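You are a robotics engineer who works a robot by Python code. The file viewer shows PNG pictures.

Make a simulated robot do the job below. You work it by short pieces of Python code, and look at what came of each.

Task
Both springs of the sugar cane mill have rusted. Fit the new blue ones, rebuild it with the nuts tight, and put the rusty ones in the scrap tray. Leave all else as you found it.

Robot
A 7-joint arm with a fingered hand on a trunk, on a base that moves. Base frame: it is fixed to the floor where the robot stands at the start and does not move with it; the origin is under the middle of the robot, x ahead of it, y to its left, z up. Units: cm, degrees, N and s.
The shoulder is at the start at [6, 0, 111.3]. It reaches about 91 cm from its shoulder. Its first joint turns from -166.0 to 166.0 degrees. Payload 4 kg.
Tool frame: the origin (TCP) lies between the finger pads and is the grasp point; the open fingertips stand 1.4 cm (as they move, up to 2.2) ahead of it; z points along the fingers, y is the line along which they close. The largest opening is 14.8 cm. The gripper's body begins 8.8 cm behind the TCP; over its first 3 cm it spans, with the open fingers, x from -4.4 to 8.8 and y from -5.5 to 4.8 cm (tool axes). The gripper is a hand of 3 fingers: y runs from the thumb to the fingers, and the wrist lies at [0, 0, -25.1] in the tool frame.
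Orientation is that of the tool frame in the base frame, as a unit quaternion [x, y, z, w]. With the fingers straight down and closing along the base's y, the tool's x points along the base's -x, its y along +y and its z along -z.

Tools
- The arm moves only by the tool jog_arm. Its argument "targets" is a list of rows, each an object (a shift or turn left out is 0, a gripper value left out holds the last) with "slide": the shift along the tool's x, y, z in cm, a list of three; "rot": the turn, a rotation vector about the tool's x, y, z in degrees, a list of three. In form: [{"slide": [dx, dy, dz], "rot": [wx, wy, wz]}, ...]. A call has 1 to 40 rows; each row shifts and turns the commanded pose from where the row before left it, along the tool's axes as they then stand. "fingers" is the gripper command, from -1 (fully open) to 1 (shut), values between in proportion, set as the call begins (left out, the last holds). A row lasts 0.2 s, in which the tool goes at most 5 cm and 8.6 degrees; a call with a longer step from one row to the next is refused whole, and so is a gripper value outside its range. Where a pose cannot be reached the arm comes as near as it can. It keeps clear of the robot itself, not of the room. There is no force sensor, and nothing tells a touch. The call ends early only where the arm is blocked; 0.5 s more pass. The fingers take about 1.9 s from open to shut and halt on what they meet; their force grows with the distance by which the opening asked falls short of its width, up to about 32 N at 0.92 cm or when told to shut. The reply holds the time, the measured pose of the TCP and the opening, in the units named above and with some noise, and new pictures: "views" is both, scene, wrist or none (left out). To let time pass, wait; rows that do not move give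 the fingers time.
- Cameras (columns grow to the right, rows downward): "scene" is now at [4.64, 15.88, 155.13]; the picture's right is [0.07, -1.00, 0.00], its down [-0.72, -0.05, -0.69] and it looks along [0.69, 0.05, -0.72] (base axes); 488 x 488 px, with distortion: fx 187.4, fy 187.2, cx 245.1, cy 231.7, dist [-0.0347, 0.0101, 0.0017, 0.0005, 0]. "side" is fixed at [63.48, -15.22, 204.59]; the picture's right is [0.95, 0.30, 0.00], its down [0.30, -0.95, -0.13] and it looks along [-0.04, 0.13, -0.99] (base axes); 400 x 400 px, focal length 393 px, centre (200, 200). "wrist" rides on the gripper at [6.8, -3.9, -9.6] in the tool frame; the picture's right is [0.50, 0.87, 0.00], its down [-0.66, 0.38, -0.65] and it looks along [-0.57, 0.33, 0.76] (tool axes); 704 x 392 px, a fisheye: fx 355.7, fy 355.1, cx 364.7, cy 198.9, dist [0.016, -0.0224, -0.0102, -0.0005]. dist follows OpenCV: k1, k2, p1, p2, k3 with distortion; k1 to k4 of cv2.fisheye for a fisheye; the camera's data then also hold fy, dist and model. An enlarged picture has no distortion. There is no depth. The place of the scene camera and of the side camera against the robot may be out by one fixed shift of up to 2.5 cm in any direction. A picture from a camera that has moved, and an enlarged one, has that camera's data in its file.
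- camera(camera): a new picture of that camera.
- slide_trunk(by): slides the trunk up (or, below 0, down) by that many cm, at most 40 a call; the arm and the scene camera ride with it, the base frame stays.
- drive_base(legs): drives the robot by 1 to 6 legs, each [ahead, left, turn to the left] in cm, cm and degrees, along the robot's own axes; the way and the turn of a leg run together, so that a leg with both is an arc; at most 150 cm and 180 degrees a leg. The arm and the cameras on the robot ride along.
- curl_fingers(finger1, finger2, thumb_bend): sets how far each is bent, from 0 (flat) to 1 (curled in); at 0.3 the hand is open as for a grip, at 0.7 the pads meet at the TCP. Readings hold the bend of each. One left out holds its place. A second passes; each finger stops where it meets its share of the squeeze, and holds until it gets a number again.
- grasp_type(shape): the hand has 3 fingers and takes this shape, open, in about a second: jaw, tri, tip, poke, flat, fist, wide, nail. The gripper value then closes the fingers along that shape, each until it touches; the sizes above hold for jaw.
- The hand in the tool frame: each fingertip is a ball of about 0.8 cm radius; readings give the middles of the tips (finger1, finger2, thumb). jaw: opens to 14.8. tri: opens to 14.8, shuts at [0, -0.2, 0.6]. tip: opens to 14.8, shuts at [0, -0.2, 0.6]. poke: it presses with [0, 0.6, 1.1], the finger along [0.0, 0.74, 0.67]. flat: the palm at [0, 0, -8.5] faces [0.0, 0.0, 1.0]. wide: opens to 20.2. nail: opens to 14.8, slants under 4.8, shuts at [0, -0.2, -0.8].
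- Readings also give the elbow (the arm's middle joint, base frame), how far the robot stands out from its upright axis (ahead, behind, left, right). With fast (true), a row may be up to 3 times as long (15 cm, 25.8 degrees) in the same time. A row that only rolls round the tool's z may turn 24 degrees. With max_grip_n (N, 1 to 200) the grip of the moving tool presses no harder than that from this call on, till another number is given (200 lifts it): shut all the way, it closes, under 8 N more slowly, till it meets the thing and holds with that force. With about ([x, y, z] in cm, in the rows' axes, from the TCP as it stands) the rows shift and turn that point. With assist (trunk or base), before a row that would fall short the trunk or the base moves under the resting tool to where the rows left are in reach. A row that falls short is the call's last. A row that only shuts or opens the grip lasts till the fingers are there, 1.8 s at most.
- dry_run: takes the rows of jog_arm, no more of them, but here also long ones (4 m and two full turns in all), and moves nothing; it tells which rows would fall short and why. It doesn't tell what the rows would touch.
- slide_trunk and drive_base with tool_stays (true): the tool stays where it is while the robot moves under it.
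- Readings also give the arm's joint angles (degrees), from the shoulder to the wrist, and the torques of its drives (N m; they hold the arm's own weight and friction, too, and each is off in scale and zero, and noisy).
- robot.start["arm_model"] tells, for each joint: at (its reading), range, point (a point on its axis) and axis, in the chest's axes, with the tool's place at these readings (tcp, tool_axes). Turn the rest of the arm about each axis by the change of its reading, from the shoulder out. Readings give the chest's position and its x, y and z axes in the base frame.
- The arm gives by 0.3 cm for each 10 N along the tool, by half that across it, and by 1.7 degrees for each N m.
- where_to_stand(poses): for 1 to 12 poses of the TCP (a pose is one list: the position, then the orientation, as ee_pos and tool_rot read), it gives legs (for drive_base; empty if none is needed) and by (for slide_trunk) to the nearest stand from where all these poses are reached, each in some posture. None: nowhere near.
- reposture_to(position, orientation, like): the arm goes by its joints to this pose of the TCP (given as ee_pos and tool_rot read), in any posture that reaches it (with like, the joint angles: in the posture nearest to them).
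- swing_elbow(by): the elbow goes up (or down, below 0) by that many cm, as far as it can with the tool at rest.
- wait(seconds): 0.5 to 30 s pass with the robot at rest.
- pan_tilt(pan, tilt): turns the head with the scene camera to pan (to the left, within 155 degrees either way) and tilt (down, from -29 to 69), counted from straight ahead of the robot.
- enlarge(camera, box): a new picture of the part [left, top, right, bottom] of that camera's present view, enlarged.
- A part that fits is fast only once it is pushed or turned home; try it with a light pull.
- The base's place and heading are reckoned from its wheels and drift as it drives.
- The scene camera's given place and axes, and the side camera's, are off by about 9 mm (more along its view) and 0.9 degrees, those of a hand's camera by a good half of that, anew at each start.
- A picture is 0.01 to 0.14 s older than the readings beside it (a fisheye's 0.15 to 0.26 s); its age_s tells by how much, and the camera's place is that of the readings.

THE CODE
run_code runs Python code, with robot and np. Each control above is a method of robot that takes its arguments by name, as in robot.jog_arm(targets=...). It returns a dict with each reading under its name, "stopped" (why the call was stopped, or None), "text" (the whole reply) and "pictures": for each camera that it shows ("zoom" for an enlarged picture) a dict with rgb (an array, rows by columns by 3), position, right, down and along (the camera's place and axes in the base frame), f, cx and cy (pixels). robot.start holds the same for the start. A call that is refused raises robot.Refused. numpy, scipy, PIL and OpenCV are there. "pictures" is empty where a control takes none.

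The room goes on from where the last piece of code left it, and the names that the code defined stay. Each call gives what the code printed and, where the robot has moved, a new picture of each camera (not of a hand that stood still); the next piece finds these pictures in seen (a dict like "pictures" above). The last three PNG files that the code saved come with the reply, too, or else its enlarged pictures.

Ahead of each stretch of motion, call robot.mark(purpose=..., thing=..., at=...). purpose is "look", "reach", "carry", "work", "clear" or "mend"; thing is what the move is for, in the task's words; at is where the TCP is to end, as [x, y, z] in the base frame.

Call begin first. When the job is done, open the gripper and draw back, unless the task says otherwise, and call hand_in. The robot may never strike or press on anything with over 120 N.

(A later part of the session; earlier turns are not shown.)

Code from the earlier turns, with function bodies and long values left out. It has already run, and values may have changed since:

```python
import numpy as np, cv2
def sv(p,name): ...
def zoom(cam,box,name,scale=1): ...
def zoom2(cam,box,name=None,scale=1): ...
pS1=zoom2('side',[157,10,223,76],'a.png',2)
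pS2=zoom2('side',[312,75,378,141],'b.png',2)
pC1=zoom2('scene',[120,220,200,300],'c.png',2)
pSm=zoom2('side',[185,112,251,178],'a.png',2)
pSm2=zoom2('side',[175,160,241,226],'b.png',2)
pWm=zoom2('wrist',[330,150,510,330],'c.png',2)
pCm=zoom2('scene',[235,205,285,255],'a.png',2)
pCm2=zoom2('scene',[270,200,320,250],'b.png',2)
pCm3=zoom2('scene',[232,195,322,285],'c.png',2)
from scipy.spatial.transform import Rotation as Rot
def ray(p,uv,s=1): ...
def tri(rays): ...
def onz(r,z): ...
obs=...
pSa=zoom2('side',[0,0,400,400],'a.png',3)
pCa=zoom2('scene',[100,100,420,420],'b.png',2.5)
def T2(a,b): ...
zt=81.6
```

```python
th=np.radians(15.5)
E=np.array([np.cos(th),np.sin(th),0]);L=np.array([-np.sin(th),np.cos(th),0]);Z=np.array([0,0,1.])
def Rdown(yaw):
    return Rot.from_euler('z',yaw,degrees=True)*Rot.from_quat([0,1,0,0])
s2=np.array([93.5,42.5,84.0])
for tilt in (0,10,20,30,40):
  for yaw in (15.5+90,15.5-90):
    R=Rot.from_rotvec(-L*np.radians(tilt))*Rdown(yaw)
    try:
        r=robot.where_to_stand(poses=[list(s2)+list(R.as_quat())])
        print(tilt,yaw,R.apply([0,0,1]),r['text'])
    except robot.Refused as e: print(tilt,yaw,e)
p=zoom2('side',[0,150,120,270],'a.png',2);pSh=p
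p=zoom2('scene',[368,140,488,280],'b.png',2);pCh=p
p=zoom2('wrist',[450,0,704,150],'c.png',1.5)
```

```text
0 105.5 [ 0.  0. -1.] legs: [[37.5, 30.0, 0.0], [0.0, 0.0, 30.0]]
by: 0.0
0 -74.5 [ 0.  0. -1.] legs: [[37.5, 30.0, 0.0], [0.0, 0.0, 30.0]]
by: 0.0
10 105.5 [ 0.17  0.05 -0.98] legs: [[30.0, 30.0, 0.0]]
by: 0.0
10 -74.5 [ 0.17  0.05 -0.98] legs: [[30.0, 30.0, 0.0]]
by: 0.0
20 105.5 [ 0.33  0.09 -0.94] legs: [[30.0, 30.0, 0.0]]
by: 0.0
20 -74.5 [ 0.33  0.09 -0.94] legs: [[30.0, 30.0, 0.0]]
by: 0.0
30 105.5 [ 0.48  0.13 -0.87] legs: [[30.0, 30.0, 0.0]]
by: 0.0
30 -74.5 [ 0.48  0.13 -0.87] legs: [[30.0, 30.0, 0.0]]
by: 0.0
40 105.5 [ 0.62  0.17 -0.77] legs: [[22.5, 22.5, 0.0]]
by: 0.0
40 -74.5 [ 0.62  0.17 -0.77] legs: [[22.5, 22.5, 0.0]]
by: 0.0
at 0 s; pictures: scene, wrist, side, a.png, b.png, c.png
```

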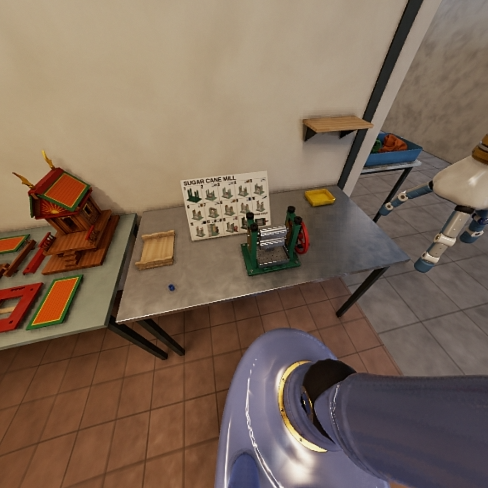

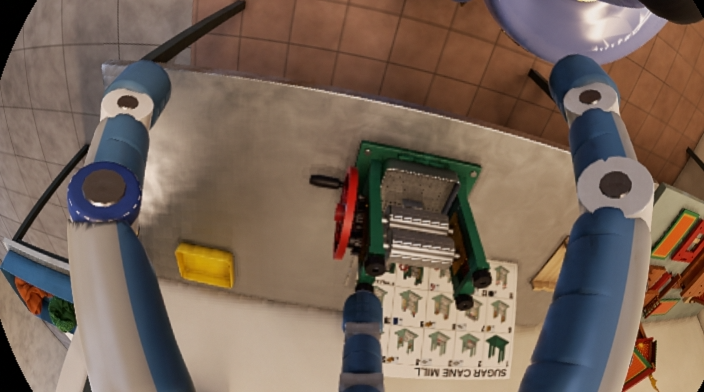

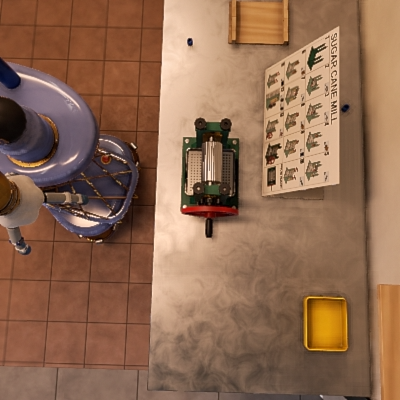

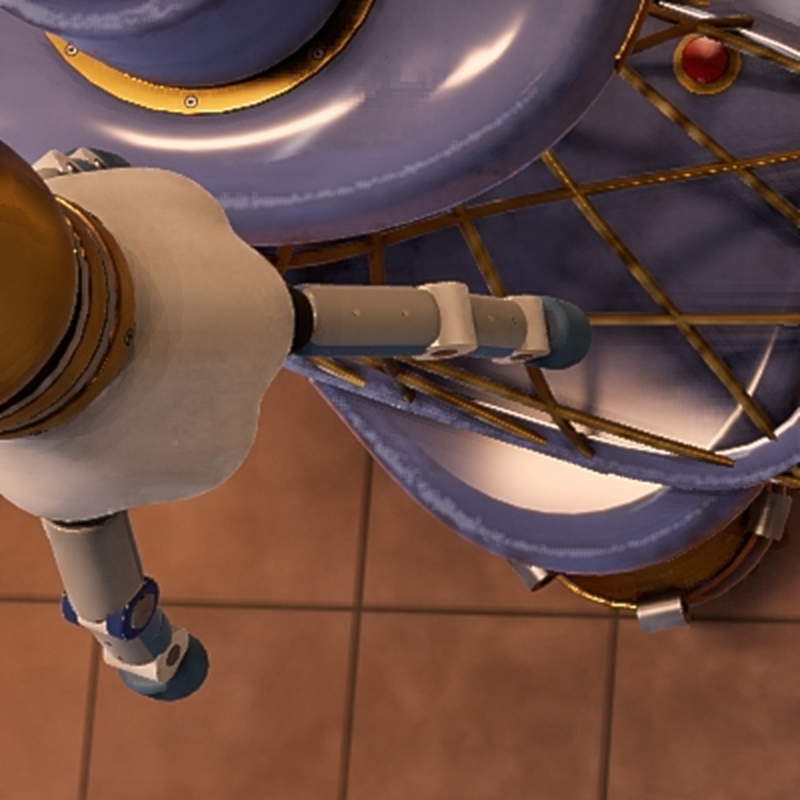

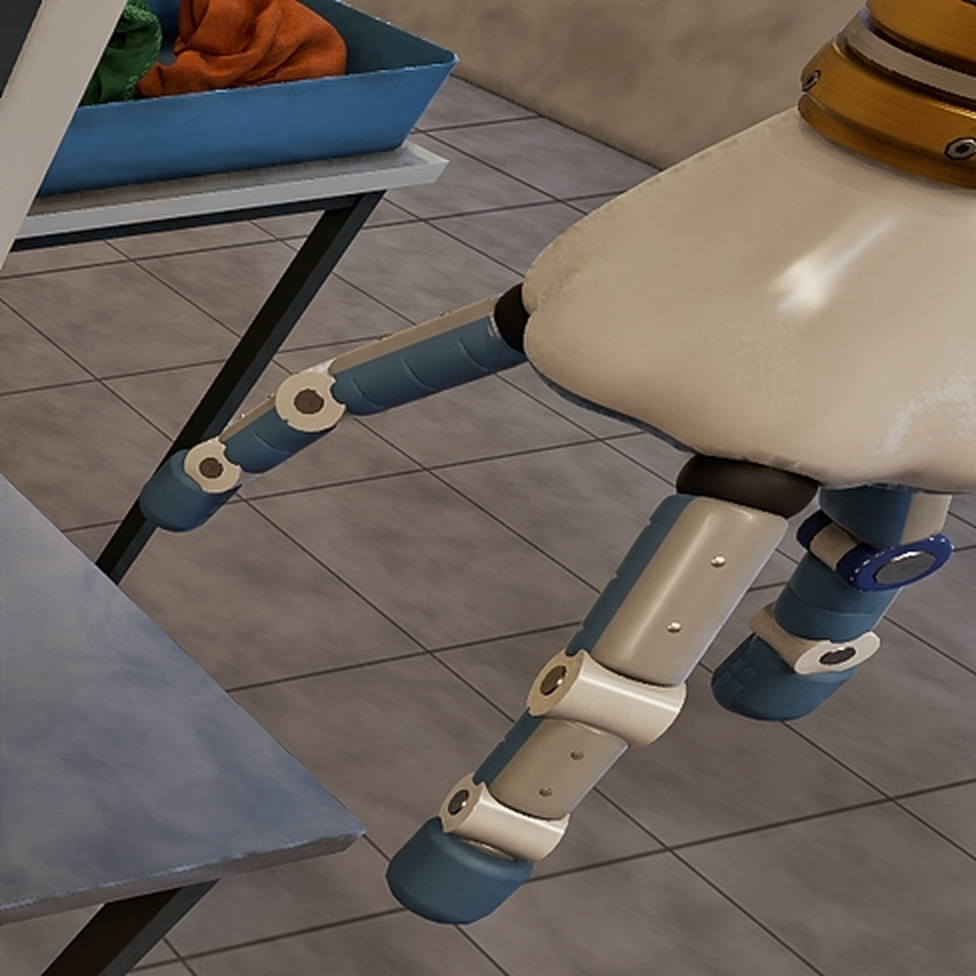

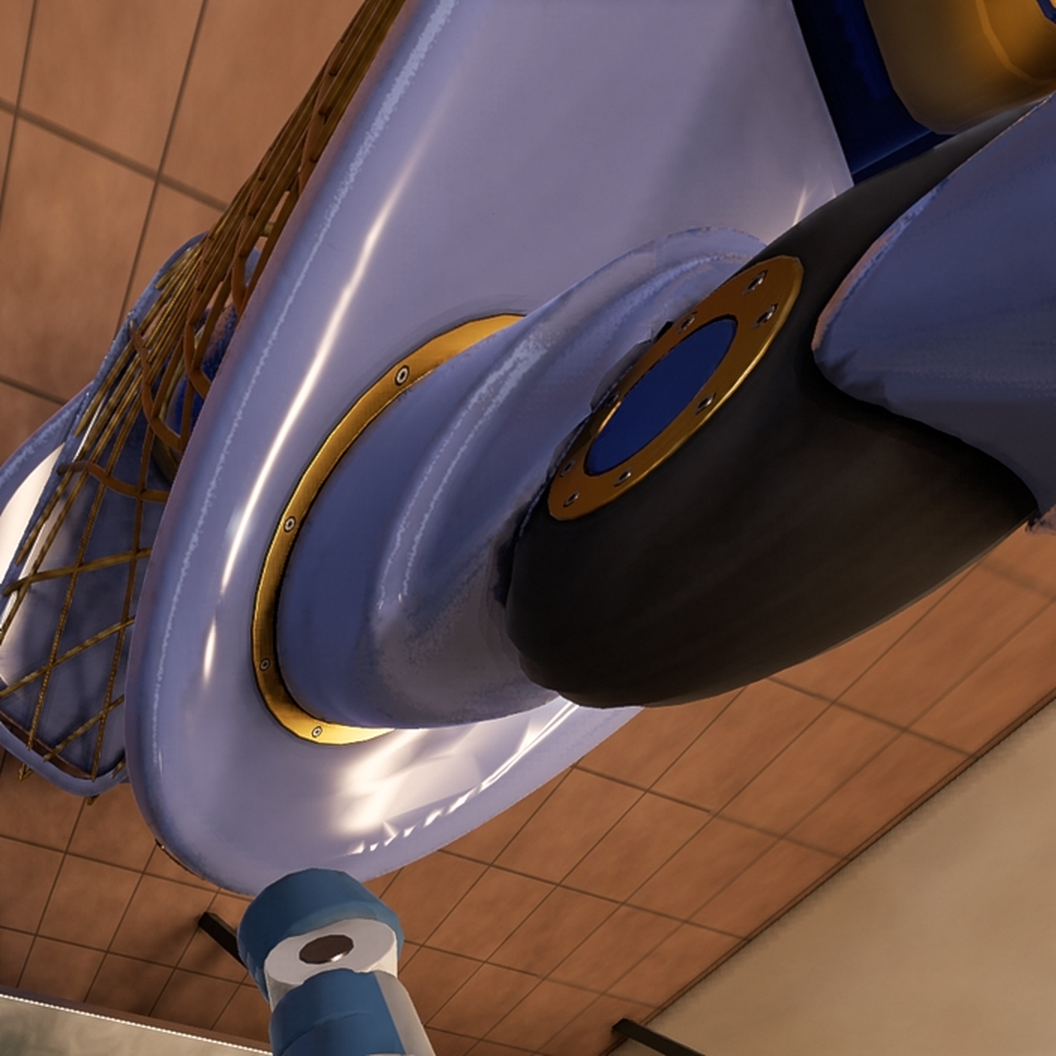

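```python
rs=[robot.camera(camera='wrist') for i in range(4)]
print(rs[0].keys()); print(rs[0]['text'])
print({k:(v if k!='rgb' else v.shape) for k,v in rs[0]['pictures']['wrist'].items()})
for r in rs: print(r.get('ee_pos'),r.get('tool_rot'),r['pictures']['wrist']['position'],r['pictures']['wrist']['along'])
AM=robot.start['arm_model']
def fk(q,chest=(0,0,111.15)):
    T=np.eye(4);pts=[]
    for i in range(7):
        p=np.array(AM['point'][i]);a=np.array(AM['axis'][i]);a=a/np.linalg.norm(a)
        pts.append(T[:3,:3]@p+T[:3,3]+chest)
        Ri=Rot.from_rotvec(a*np.radians(q[i]-AM['at'][i])).as_matrix()
        Ti=np.eye(4);Ti[:3,:3]=Ri;Ti[:3,3]=p-Ri@p
        T=T@Ti
    return T[:3,:3]@np.array(AM['tcp'])+T[:3,3]+chest, T[:3,:3]@np.array(AM['tool_axes']).T, pts
print(fk(AM['at'])[:2])
r=robot.dry_run(targets=[{'slide':[-27,17,15],'rot':[0,0,0]},{'rot':[0,0,140]},{'rot':[0,0,110]}])
print(r['text'],r.keys())
r=robot.dry_run(targets=[{'slide':[-27,17,15],'rot':[0,0,0]},{'rot':[0,0,140]},{'rot':[0,0,160]}])
print(r['text'])
# plate outline
for uv in [(297,400),(280,300),(220,230),(100,200),(270,490),(200,540),(130,555)]:
    print(onz(ray(pSa,uv,3),93))
```

```text
dict_keys(['stopped', 'text', 'taken', 'pictures'])
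taken
{'position': array([ 23.33, -21.09, 137.55]), 'right': array([-0.5 ,  0.87,  0.  ]), 'down': array([0.66, 0.38, 0.65]), 'along': array([ 0.56,  0.33, -0.76]), 'f': 355.7, 'cx': 364.7, 'cy': 198.9, 'fy': 355.1, 'dist': array([ 0.02, -0.02, -0.01, -0.  ]), 'model': 'fisheye', 'age_s': 0.178, 'rgb': (392, 704, 3)}
None None [ 23.33 -21.09 137.55] [ 0.56  0.33 -0.76]
None None [ 23.33 -21.09 137.55] [ 0.56  0.33 -0.76]
None None [ 23.33 -21.09 137.55] [ 0.56  0.33 -0.76]
None None [ 23.33 -21.09 137.55] [ 0.56  0.33 -0.76]
(array([ 30.16, -17.27, 127.83]), array([[-1., -0.,  0.],
       [-0.,  1.,  0.],
       [ 0.,  0., -1.]]))
every row is in reach
fingertips at the last pose, as now bent (base frame): [[55.7, -8.3, 112.4], [50.9, 5.0, 112.4], [64.9, 2.5, 112.4]] dict_keys(['stopped', 'text', 'every row is in reach', 'fingertips at the last pose, as now bent (base frame)', 'pictures'])
every row is in reach
fingertips at the last pose, as now bent (base frame): [[50.1, -4.4, 112.4], [57.2, 7.9, 112.4], [64.3, -4.4, 112.4]]
[24.66  9.01 93.  ]
[19.65 18.14 93.  ]
[11.49 23.22 93.  ]
[-1.04 22.58 93.  ]
[25.17 -0.26 93.  ]
[20.4  -6.92 93.  ]
[ 14.49 -10.32  93.  ]
at 0 s; pictures: scene, wrist, side
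```

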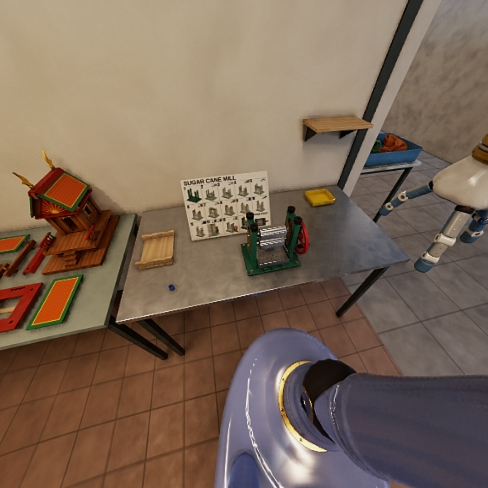

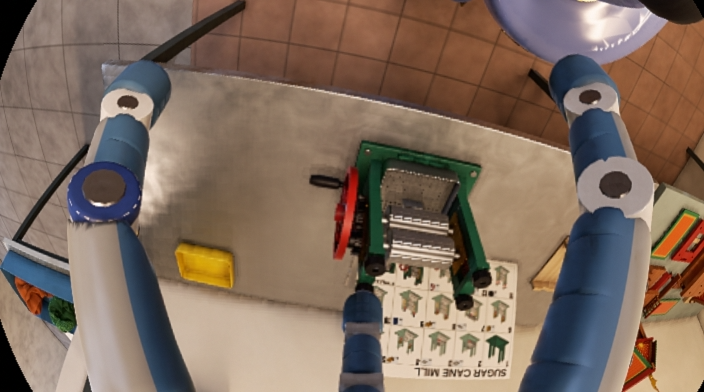

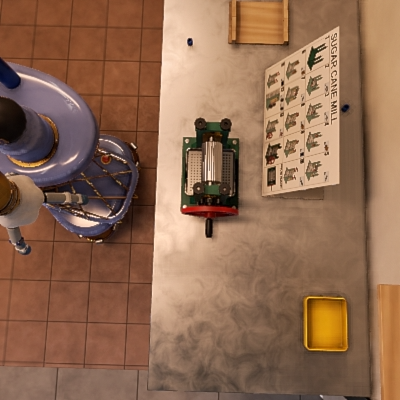

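```python
from scipy.interpolate import CubicSpline, PchipInterpolator
ST=dict(r=robot.start)
CMD=dict(p=np.array(robot.start['ee_pos'],float),yaw=0.0,R=Rot.from_quat(robot.start['tool_rot']))
LOG=[]
def fv(op): return float(np.clip(1-2*op/14.8,-1,1))
def yaw_of(R):
    x=R.apply([-1,0,0]); return np.degrees(np.arctan2(x[1],x[0]))
def show(r):
    R=Rot.from_quat(r['tool_rot']); z=R.apply([0,0,1])
    print('t',r['time_s'],'pos',np.array(r['ee_pos']),'cmd',CMD['p'],'yaw %.1f/%.1f'%(yaw_of(R),CMD['yaw']),'z',np.round(z[:2]*57.3,2),'op',r['opening'],'stop',r['stopped'])
    print('   q',r['joint angles'],'tq',r['joint torques'],'chest z',r['chest position'][2])
def rows_from(poses):
    p=CMD['p'];R=CMD['R'];rows=[]
    for p2,R2 in poses:
        rows.append({'slide':[float(v) for v in R.inv().apply(p2-p)],'rot':[float(v) for v in (R.inv()*R2).as_rotvec(degrees=True)]})
        p,R=p2,R2
    return rows
def Rof(yaw,tilt=(0,0)):
    return Rot.from_rotvec([tilt[0],tilt[1],0],degrees=True)*Rdown(yaw)
CMD['tilt']=np.zeros(2)
def plan(wps,v=4.0,w=8.2,ease=True,nmin=1):
    # wps: list of (pos,yaw[,tilt])
    K=[np.r_[CMD['p'],CMD['yaw'],CMD['tilt']]]
    for wp in wps:
        K.append(np.r_[wp[0],wp[1] if len(wp)>1 and wp[1] is not None else K[-1][3],wp[2] if len(wp)>2 else K[-1][4:6]])
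    K=np.array(K)
    cost=lambda D: np.maximum(np.linalg.norm(D[:,:3],axis=1)/v,np.linalg.norm(D[:,3:],axis=1)/w)
    s=np.r_[0,np.cumsum(np.maximum(cost(np.diff(K,axis=0)),1e-6))]
    f=PchipInterpolator(s,K,axis=0)
    ss=np.linspace(0,s[-1],600);P=f(ss);c=np.r_[0,np.cumsum(cost(np.diff(P,axis=0))+1e-12)]
    tot=c[-1]
    n=max(nmin,1)
    while True:
        wts=np.ones(n)
        if ease and n>=3:
            wts[0]=0.55;wts[-1]=0.4
            if n>=6: wts[-2]=0.75
        if wts.sum()>=tot: break
        n+=1
    cc=np.cumsum(wts)/wts.sum()*tot
    Q=f(np.interp(cc,c,ss));Q[-1]=K[-1]
    return Q
def run(Q,fingers=None,quiet=False,**kw):
    r=None
    for i in range(0,len(Q),40):
        q=Q[i:i+40]
        rows=rows_from([(k[:3],Rof(k[3],k[4:6])) for k in q])
        a=dict(kw)
        if fingers is not None and i==0: a['fingers']=fingers
        r=robot.jog_arm(targets=rows,**a)
        CMD.update(p=q[-1][:3].copy(),yaw=float(q[-1][3]),tilt=q[-1][4:6].copy(),R=Rof(q[-1][3],q[-1][4:6]))
        ST['r']=r;LOG.append((dict(CMD),r))
        if r['stopped']:
            print('STOPPED',r['text']);break
    if not quiet: show(r)
    return r
def go(wps,fingers=None,v=4.0,w=8.2,nmin=1,ease=True,**kw):
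    return run(plan(wps,v,w,ease,nmin),fingers,**kw)
def fish(p,X):
    X=np.atleast_2d(X)-p['position']
    c=np.c_[X@p['right'],X@p['down'],X@p['along']]
    r=np.hypot(c[:,0],c[:,1]);t=np.arctan2(r,c[:,2]);k=p['dist']
    td=t*(1+k[0]*t**2+k[1]*t**4+k[2]*t**6+k[3]*t**8)
    return np.c_[p['f']*td*c[:,0]/r+p['cx'],p['fy']*td*c[:,1]/r+p['cy']]
def proj(p,X):
    X=np.atleast_2d(X)-p['position']
    return np.c_[p['f']*(X@p['right'])/(X@p['along'])+p['cx'],p['f']*(X@p['down'])/(X@p['along'])+p['cy']]
V={}
def snap(name,X=None,half=110,file=None,scale=1.5):
    raw=robot.camera(camera='wrist')['pictures']['wrist']
    d=dict(raw=raw,r=ST['r'],cmd=dict(CMD))
    if X is not None:
        c=fish(raw,X).mean(0)
        h=min(half,195)
        cx=np.clip(c[0],h,704-h);cy=np.clip(c[1],h,392-h)
        d['z']=zoom2('wrist',[int(cx-h),int(cy-h),int(cx+h),int(cy+h)],file,scale)
    V[name]=d
    return d
V['v0']=dict(raw=rs[0]['pictures']['wrist'],z=pWm,r=robot.start,cmd=dict(CMD))
NUT=dict(LN=np.array([53.,16.8,106.]),LF=np.array([59.4,18.6,106.]),RN=np.array([57.7,.4,106.]),RF=np.array([64.1,2.2,106.]))
robot.mark(purpose='reach',thing='near right nut',at=[57.7,0.4,105.5])
r=go([([49,-5,119],-70)],fingers=fv(7.0))
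print(r['fingertips'],r['bend'])
print(fish(robot.camera(camera='wrist')['pictures']['wrist'],np.array(list(NUT.values()))))
snap('v1',np.array([[57,5,100]]),190,'a.png',2)
```

```text
t 2.5 pos [ 48.97  -5.07 118.87] cmd [ 49.  -5. 119.] yaw -69.9/-70.0 z [-0.13 -0.19] op 6.94 stop None
   q [-15.8, 13.7, -27.8, 83.0, 6.2, 85.0, -32.1] tq [0.03, -11.74, -0.88, -5.41, 0.11, 0.11, 0.0] chest z 111.15
[[3.68, 2.14, 0.56], [-3.78, 2.12, 0.61], [-0.02, -4.29, 0.61]] [0.51, 0.51, 0.51]
[[638.46 -39.09]
 [675.4   23.45]
 [500.63 112.46]
 [550.57 157.07]]
at 3 s; pictures: scene, wrist, side, a.png
```

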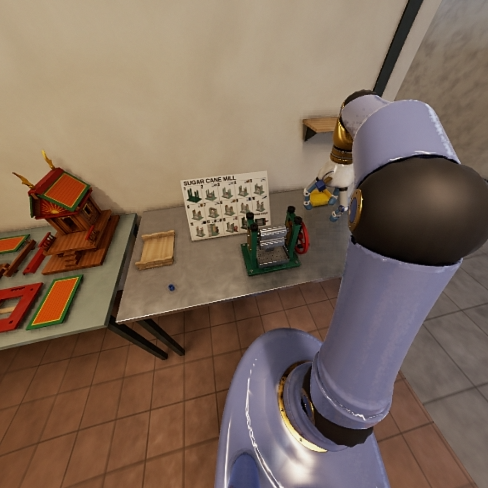

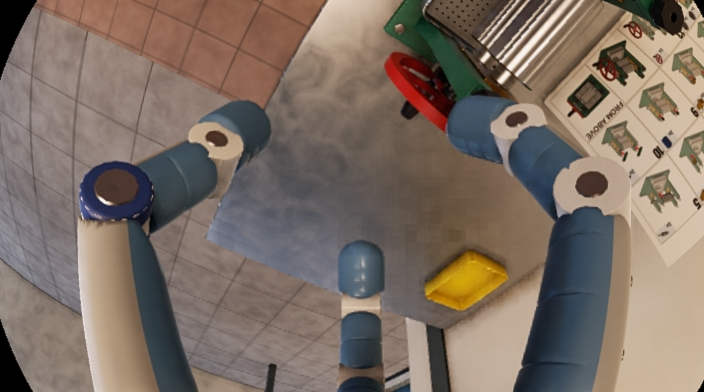

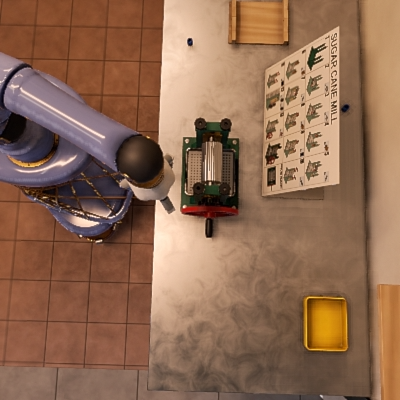

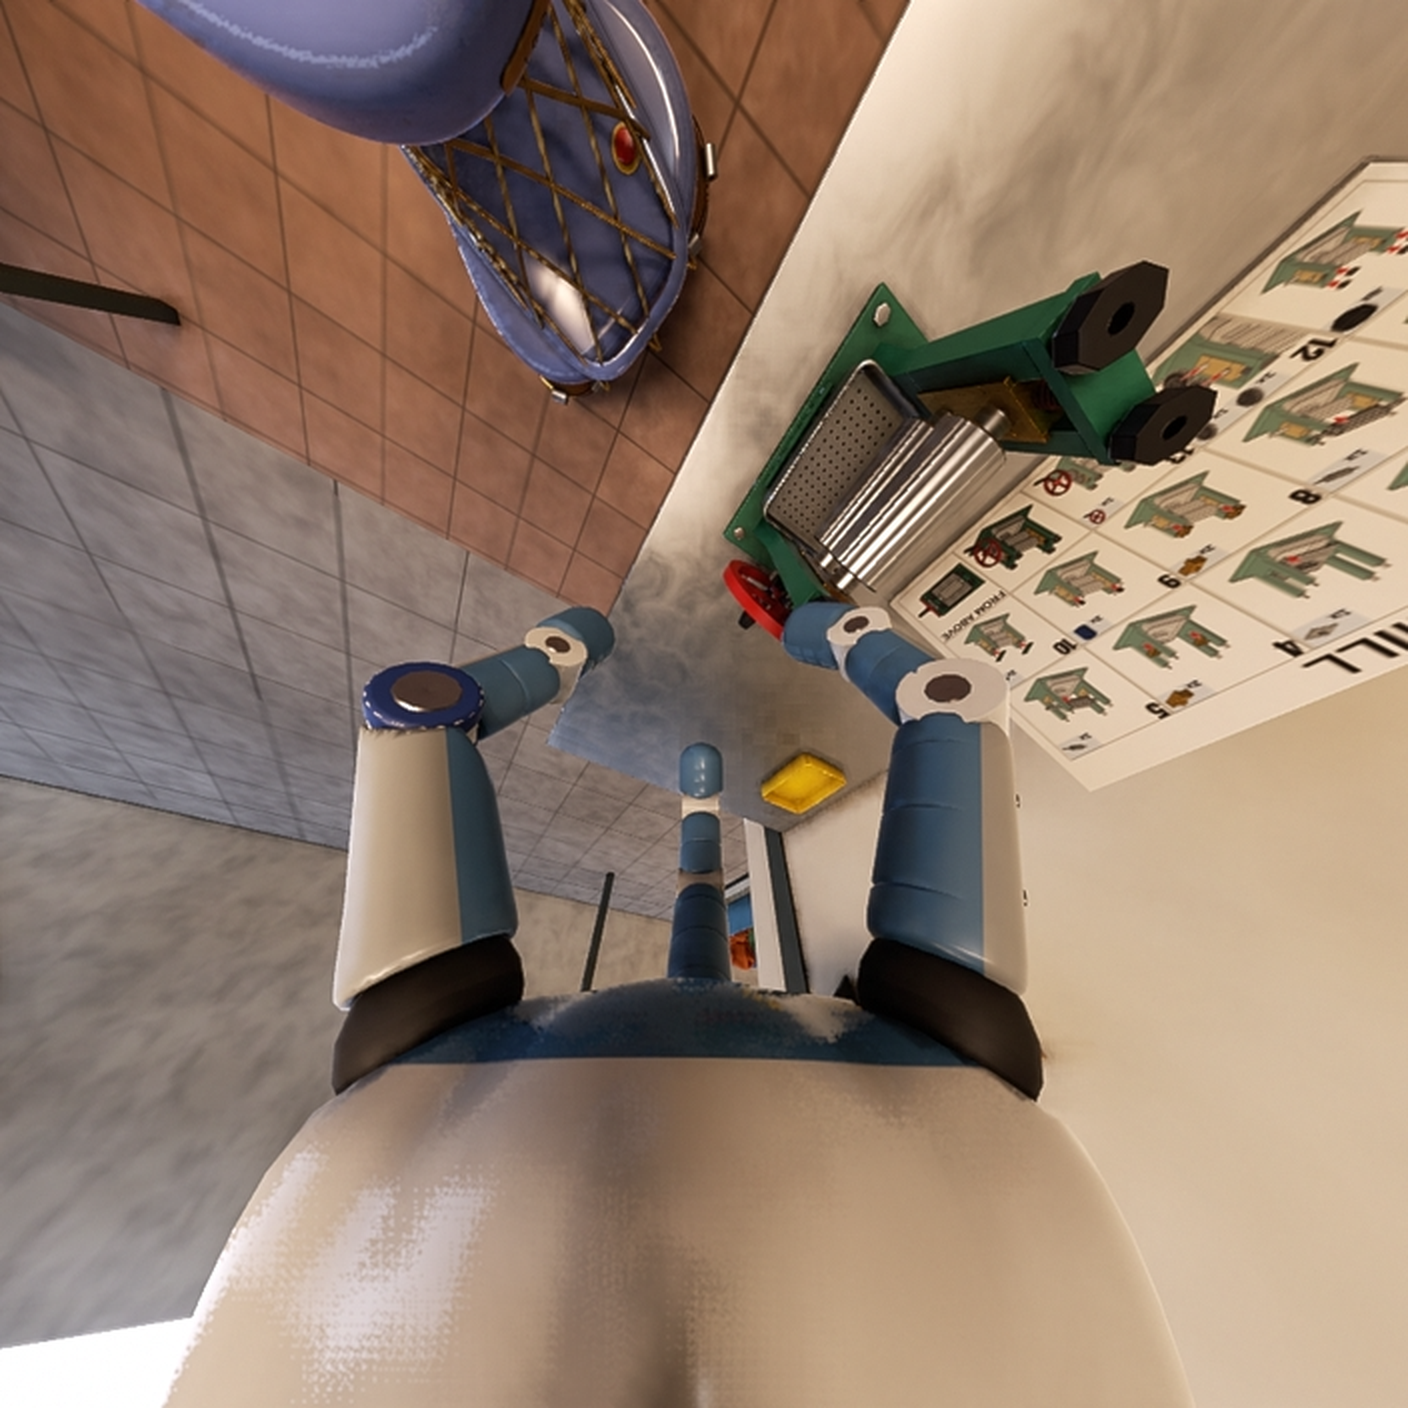

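```python
V['v1']['z']=zoom2('wrist',[380,0,704,130],'a.png',2)
print({k:(v if k!='rgb' else v.shape) for k,v in V['v1']['z'].items()})
V['v1']['C']=zoom2('scene',[290,140,380,230],'b.png',2)
V['v1']['S']=zoom2('side',[115,150,195,230],'c.png',2)
```

```text
{'position': array([ 42.87,  -0.09, 128.54]), 'right': array([ 0.64,  0.77, -0.  ]), 'down': array([ 0.58, -0.48,  0.65]), 'along': array([ 0.5 , -0.42, -0.76]), 'f': 335.1, 'cx': -14.7, 'cy': 718.4, 'age_s': 0.174, 'rgb': (704, 704, 3)}
at 3 s; pictures: a.png, b.png, c.png
```

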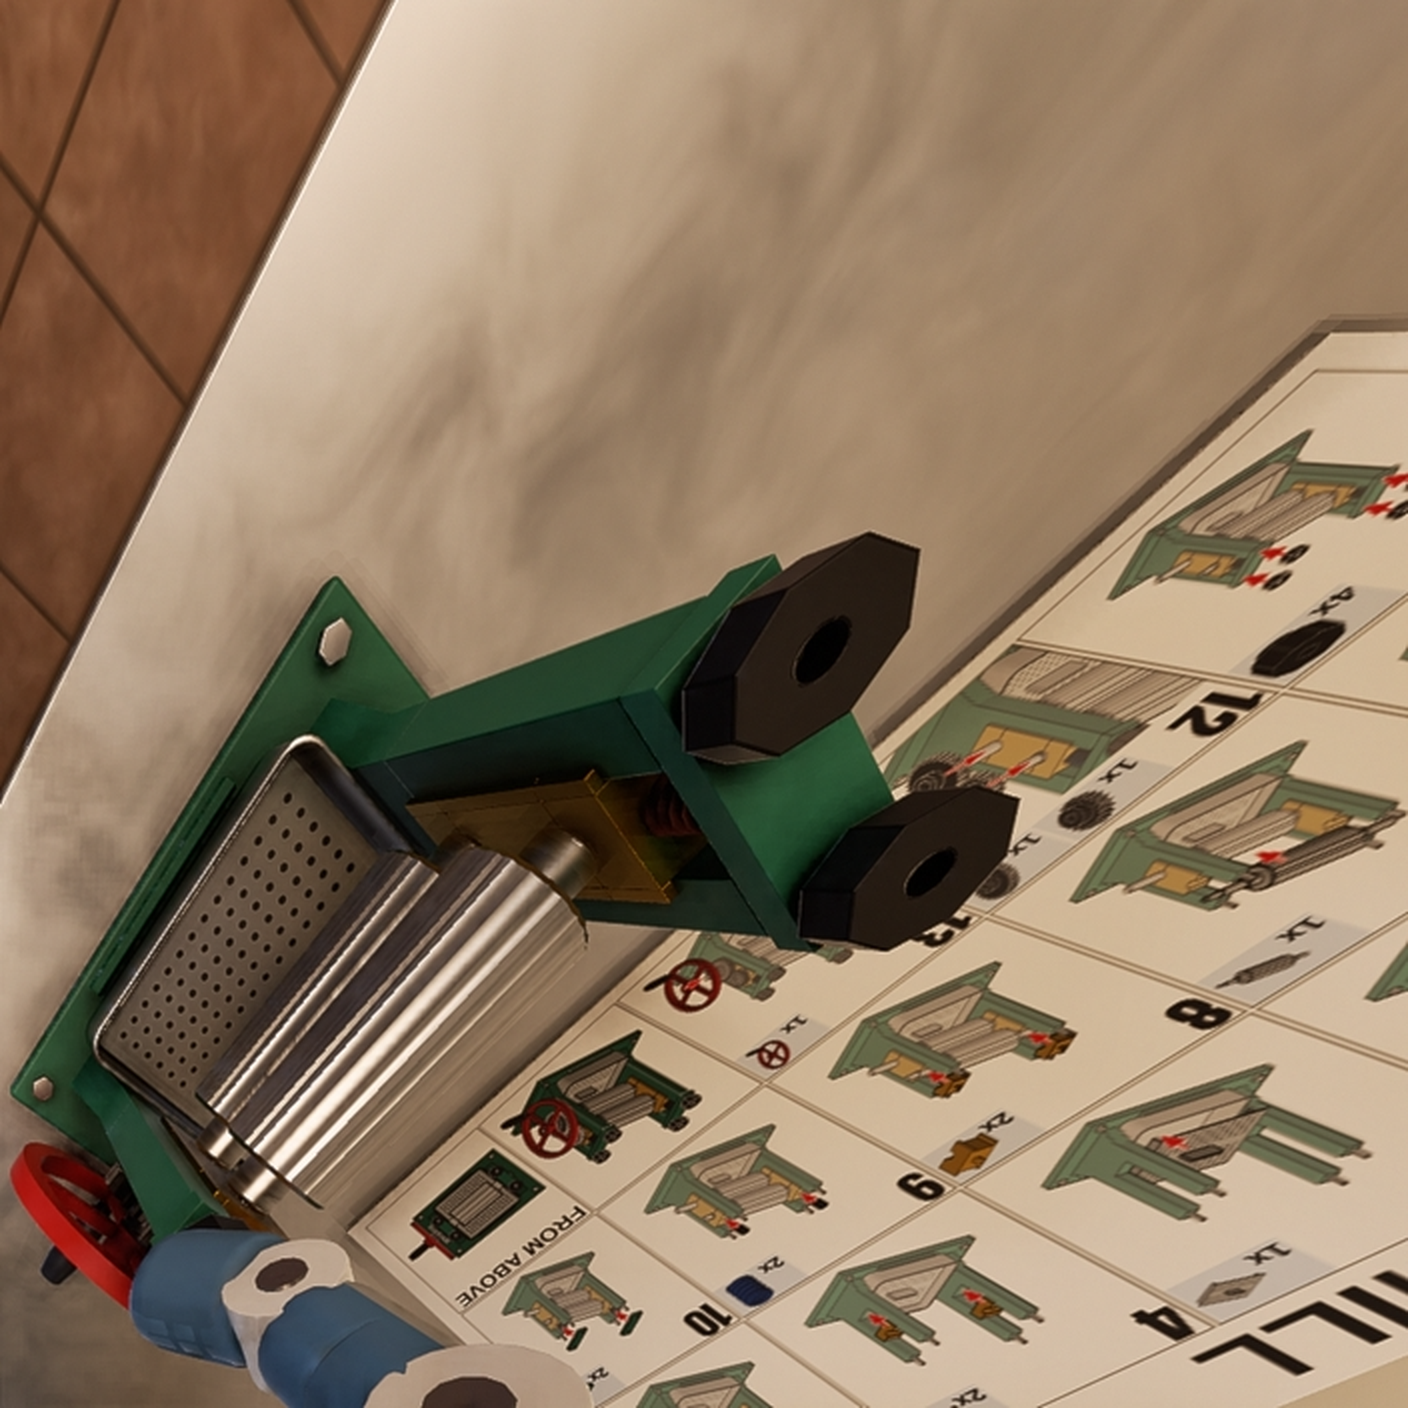

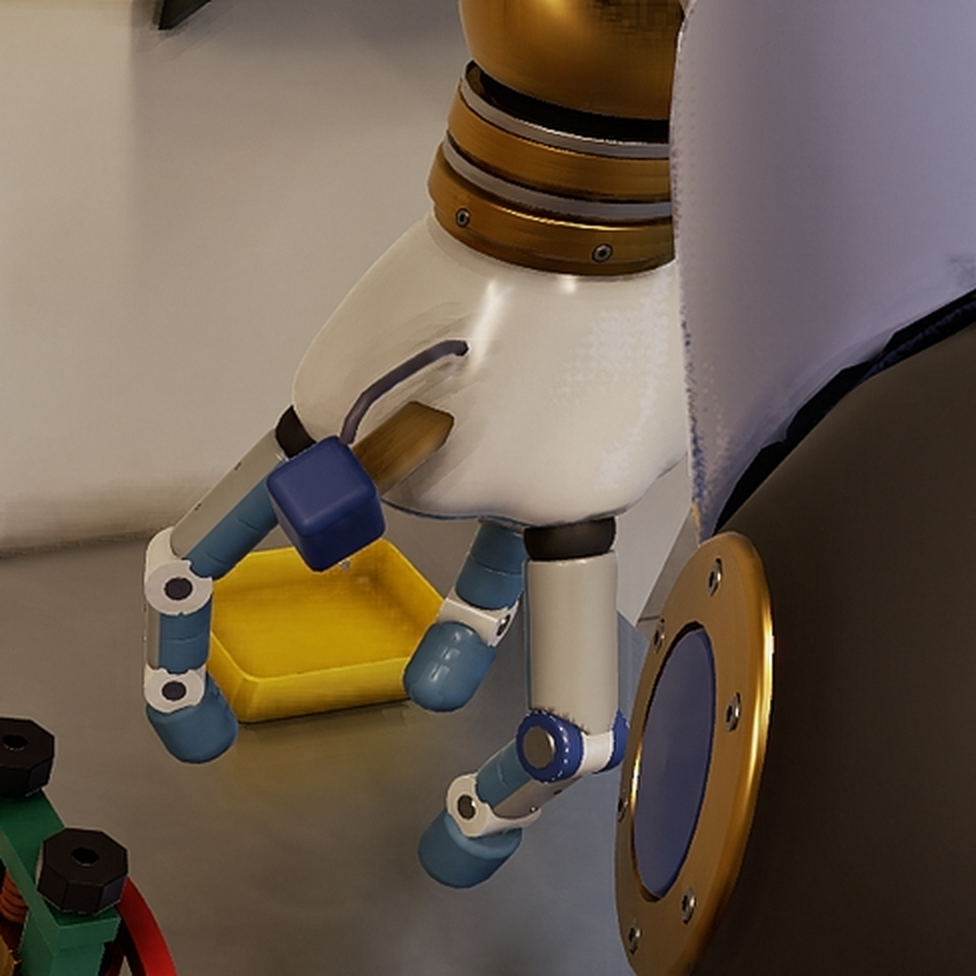

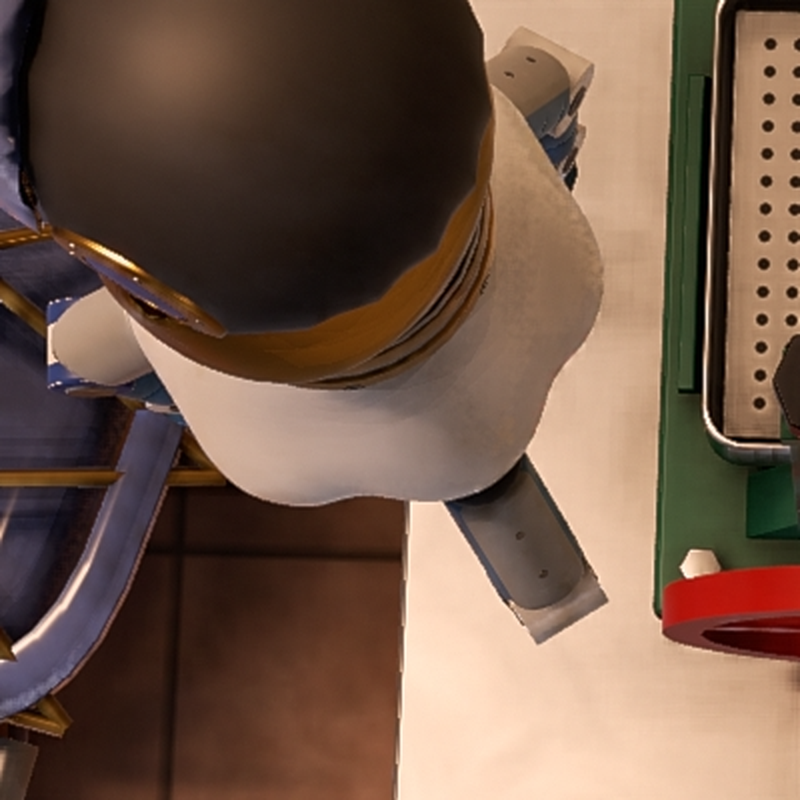

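```python
r=go([([56.5,0,113.5],-165)],fingers=fv(5.5))
print(r['fingertips'],r['bend'])
d=snap('v2')
print(d['raw']['position'],fish(d['raw'],np.array(list(NUT.values()))))
d['z']=zoom2('wrist',[240,0,500,200],'a.png',2)
print(d['z']['position'])
```

```text
t 5.5 pos [ 56.43  -0.   113.31] cmd [ 56.5   0.  113.5] yaw -165.1/-165.0 z [-0.23 -0.03] op 5.44 stop None
   q [-25.7, 30.6, -40.9, 73.2, 19.6, 83.3, 61.7] tq [-0.45, -15.74, -2.46, -4.84, 0.15, -0.09, -0.09] chest z 111.4
[[3.14, 1.71, 0.61], [-3.17, 1.6, 0.57], [0.03, -3.49, 0.6]] [0.55, 0.55, 0.56]
[ 62.02   5.48 122.96] [[  96.28  -31.44]
 [ 142.51 -134.83]
 [ 376.21   77.58]
 [ 449.58  -33.46]]
[ 62.02   5.48 122.96]
at 6 s; pictures: scene, wrist, side, a.png
```

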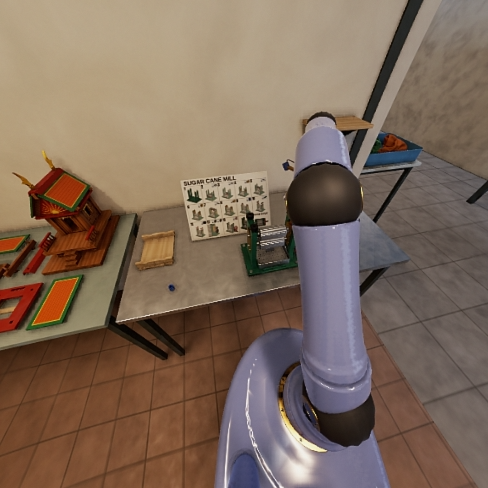

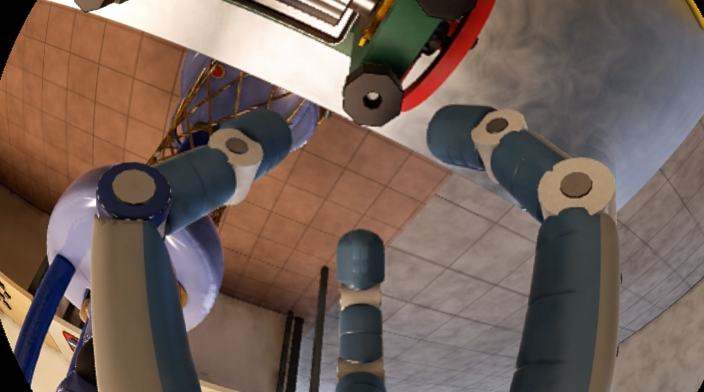

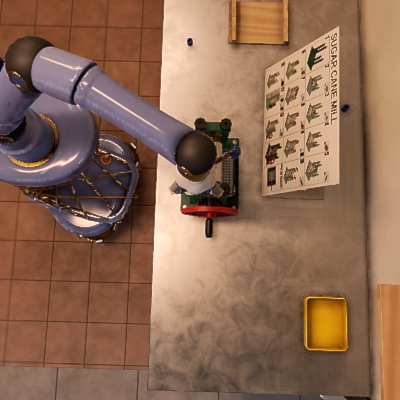

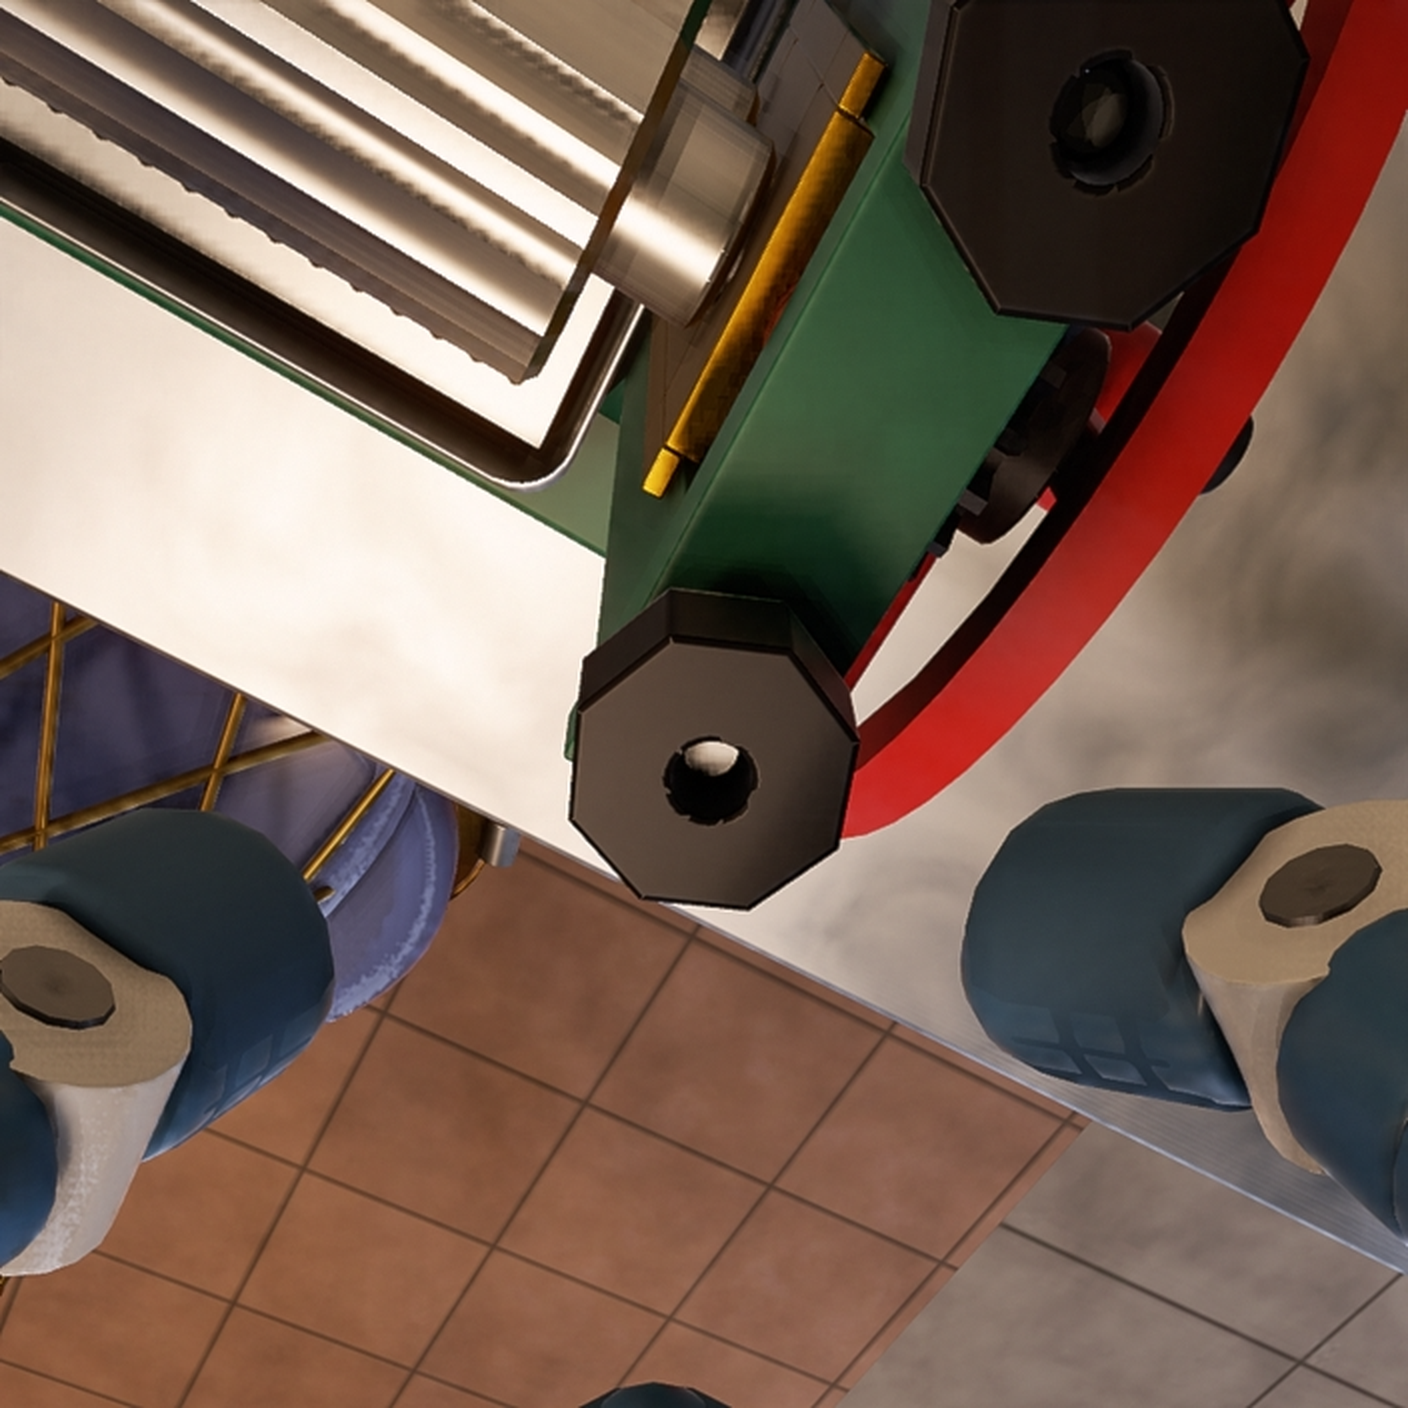

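```python
d['zL']=zoom2('wrist',[70,0,260,60],'a.png',2)
d['zP']=zoom2('wrist',[20,60,320,360],'b.png',1.5)
V['v1']['zP']=V['v1'].get('zP')
```

```text
at 6 s; pictures: a.png, b.png
```

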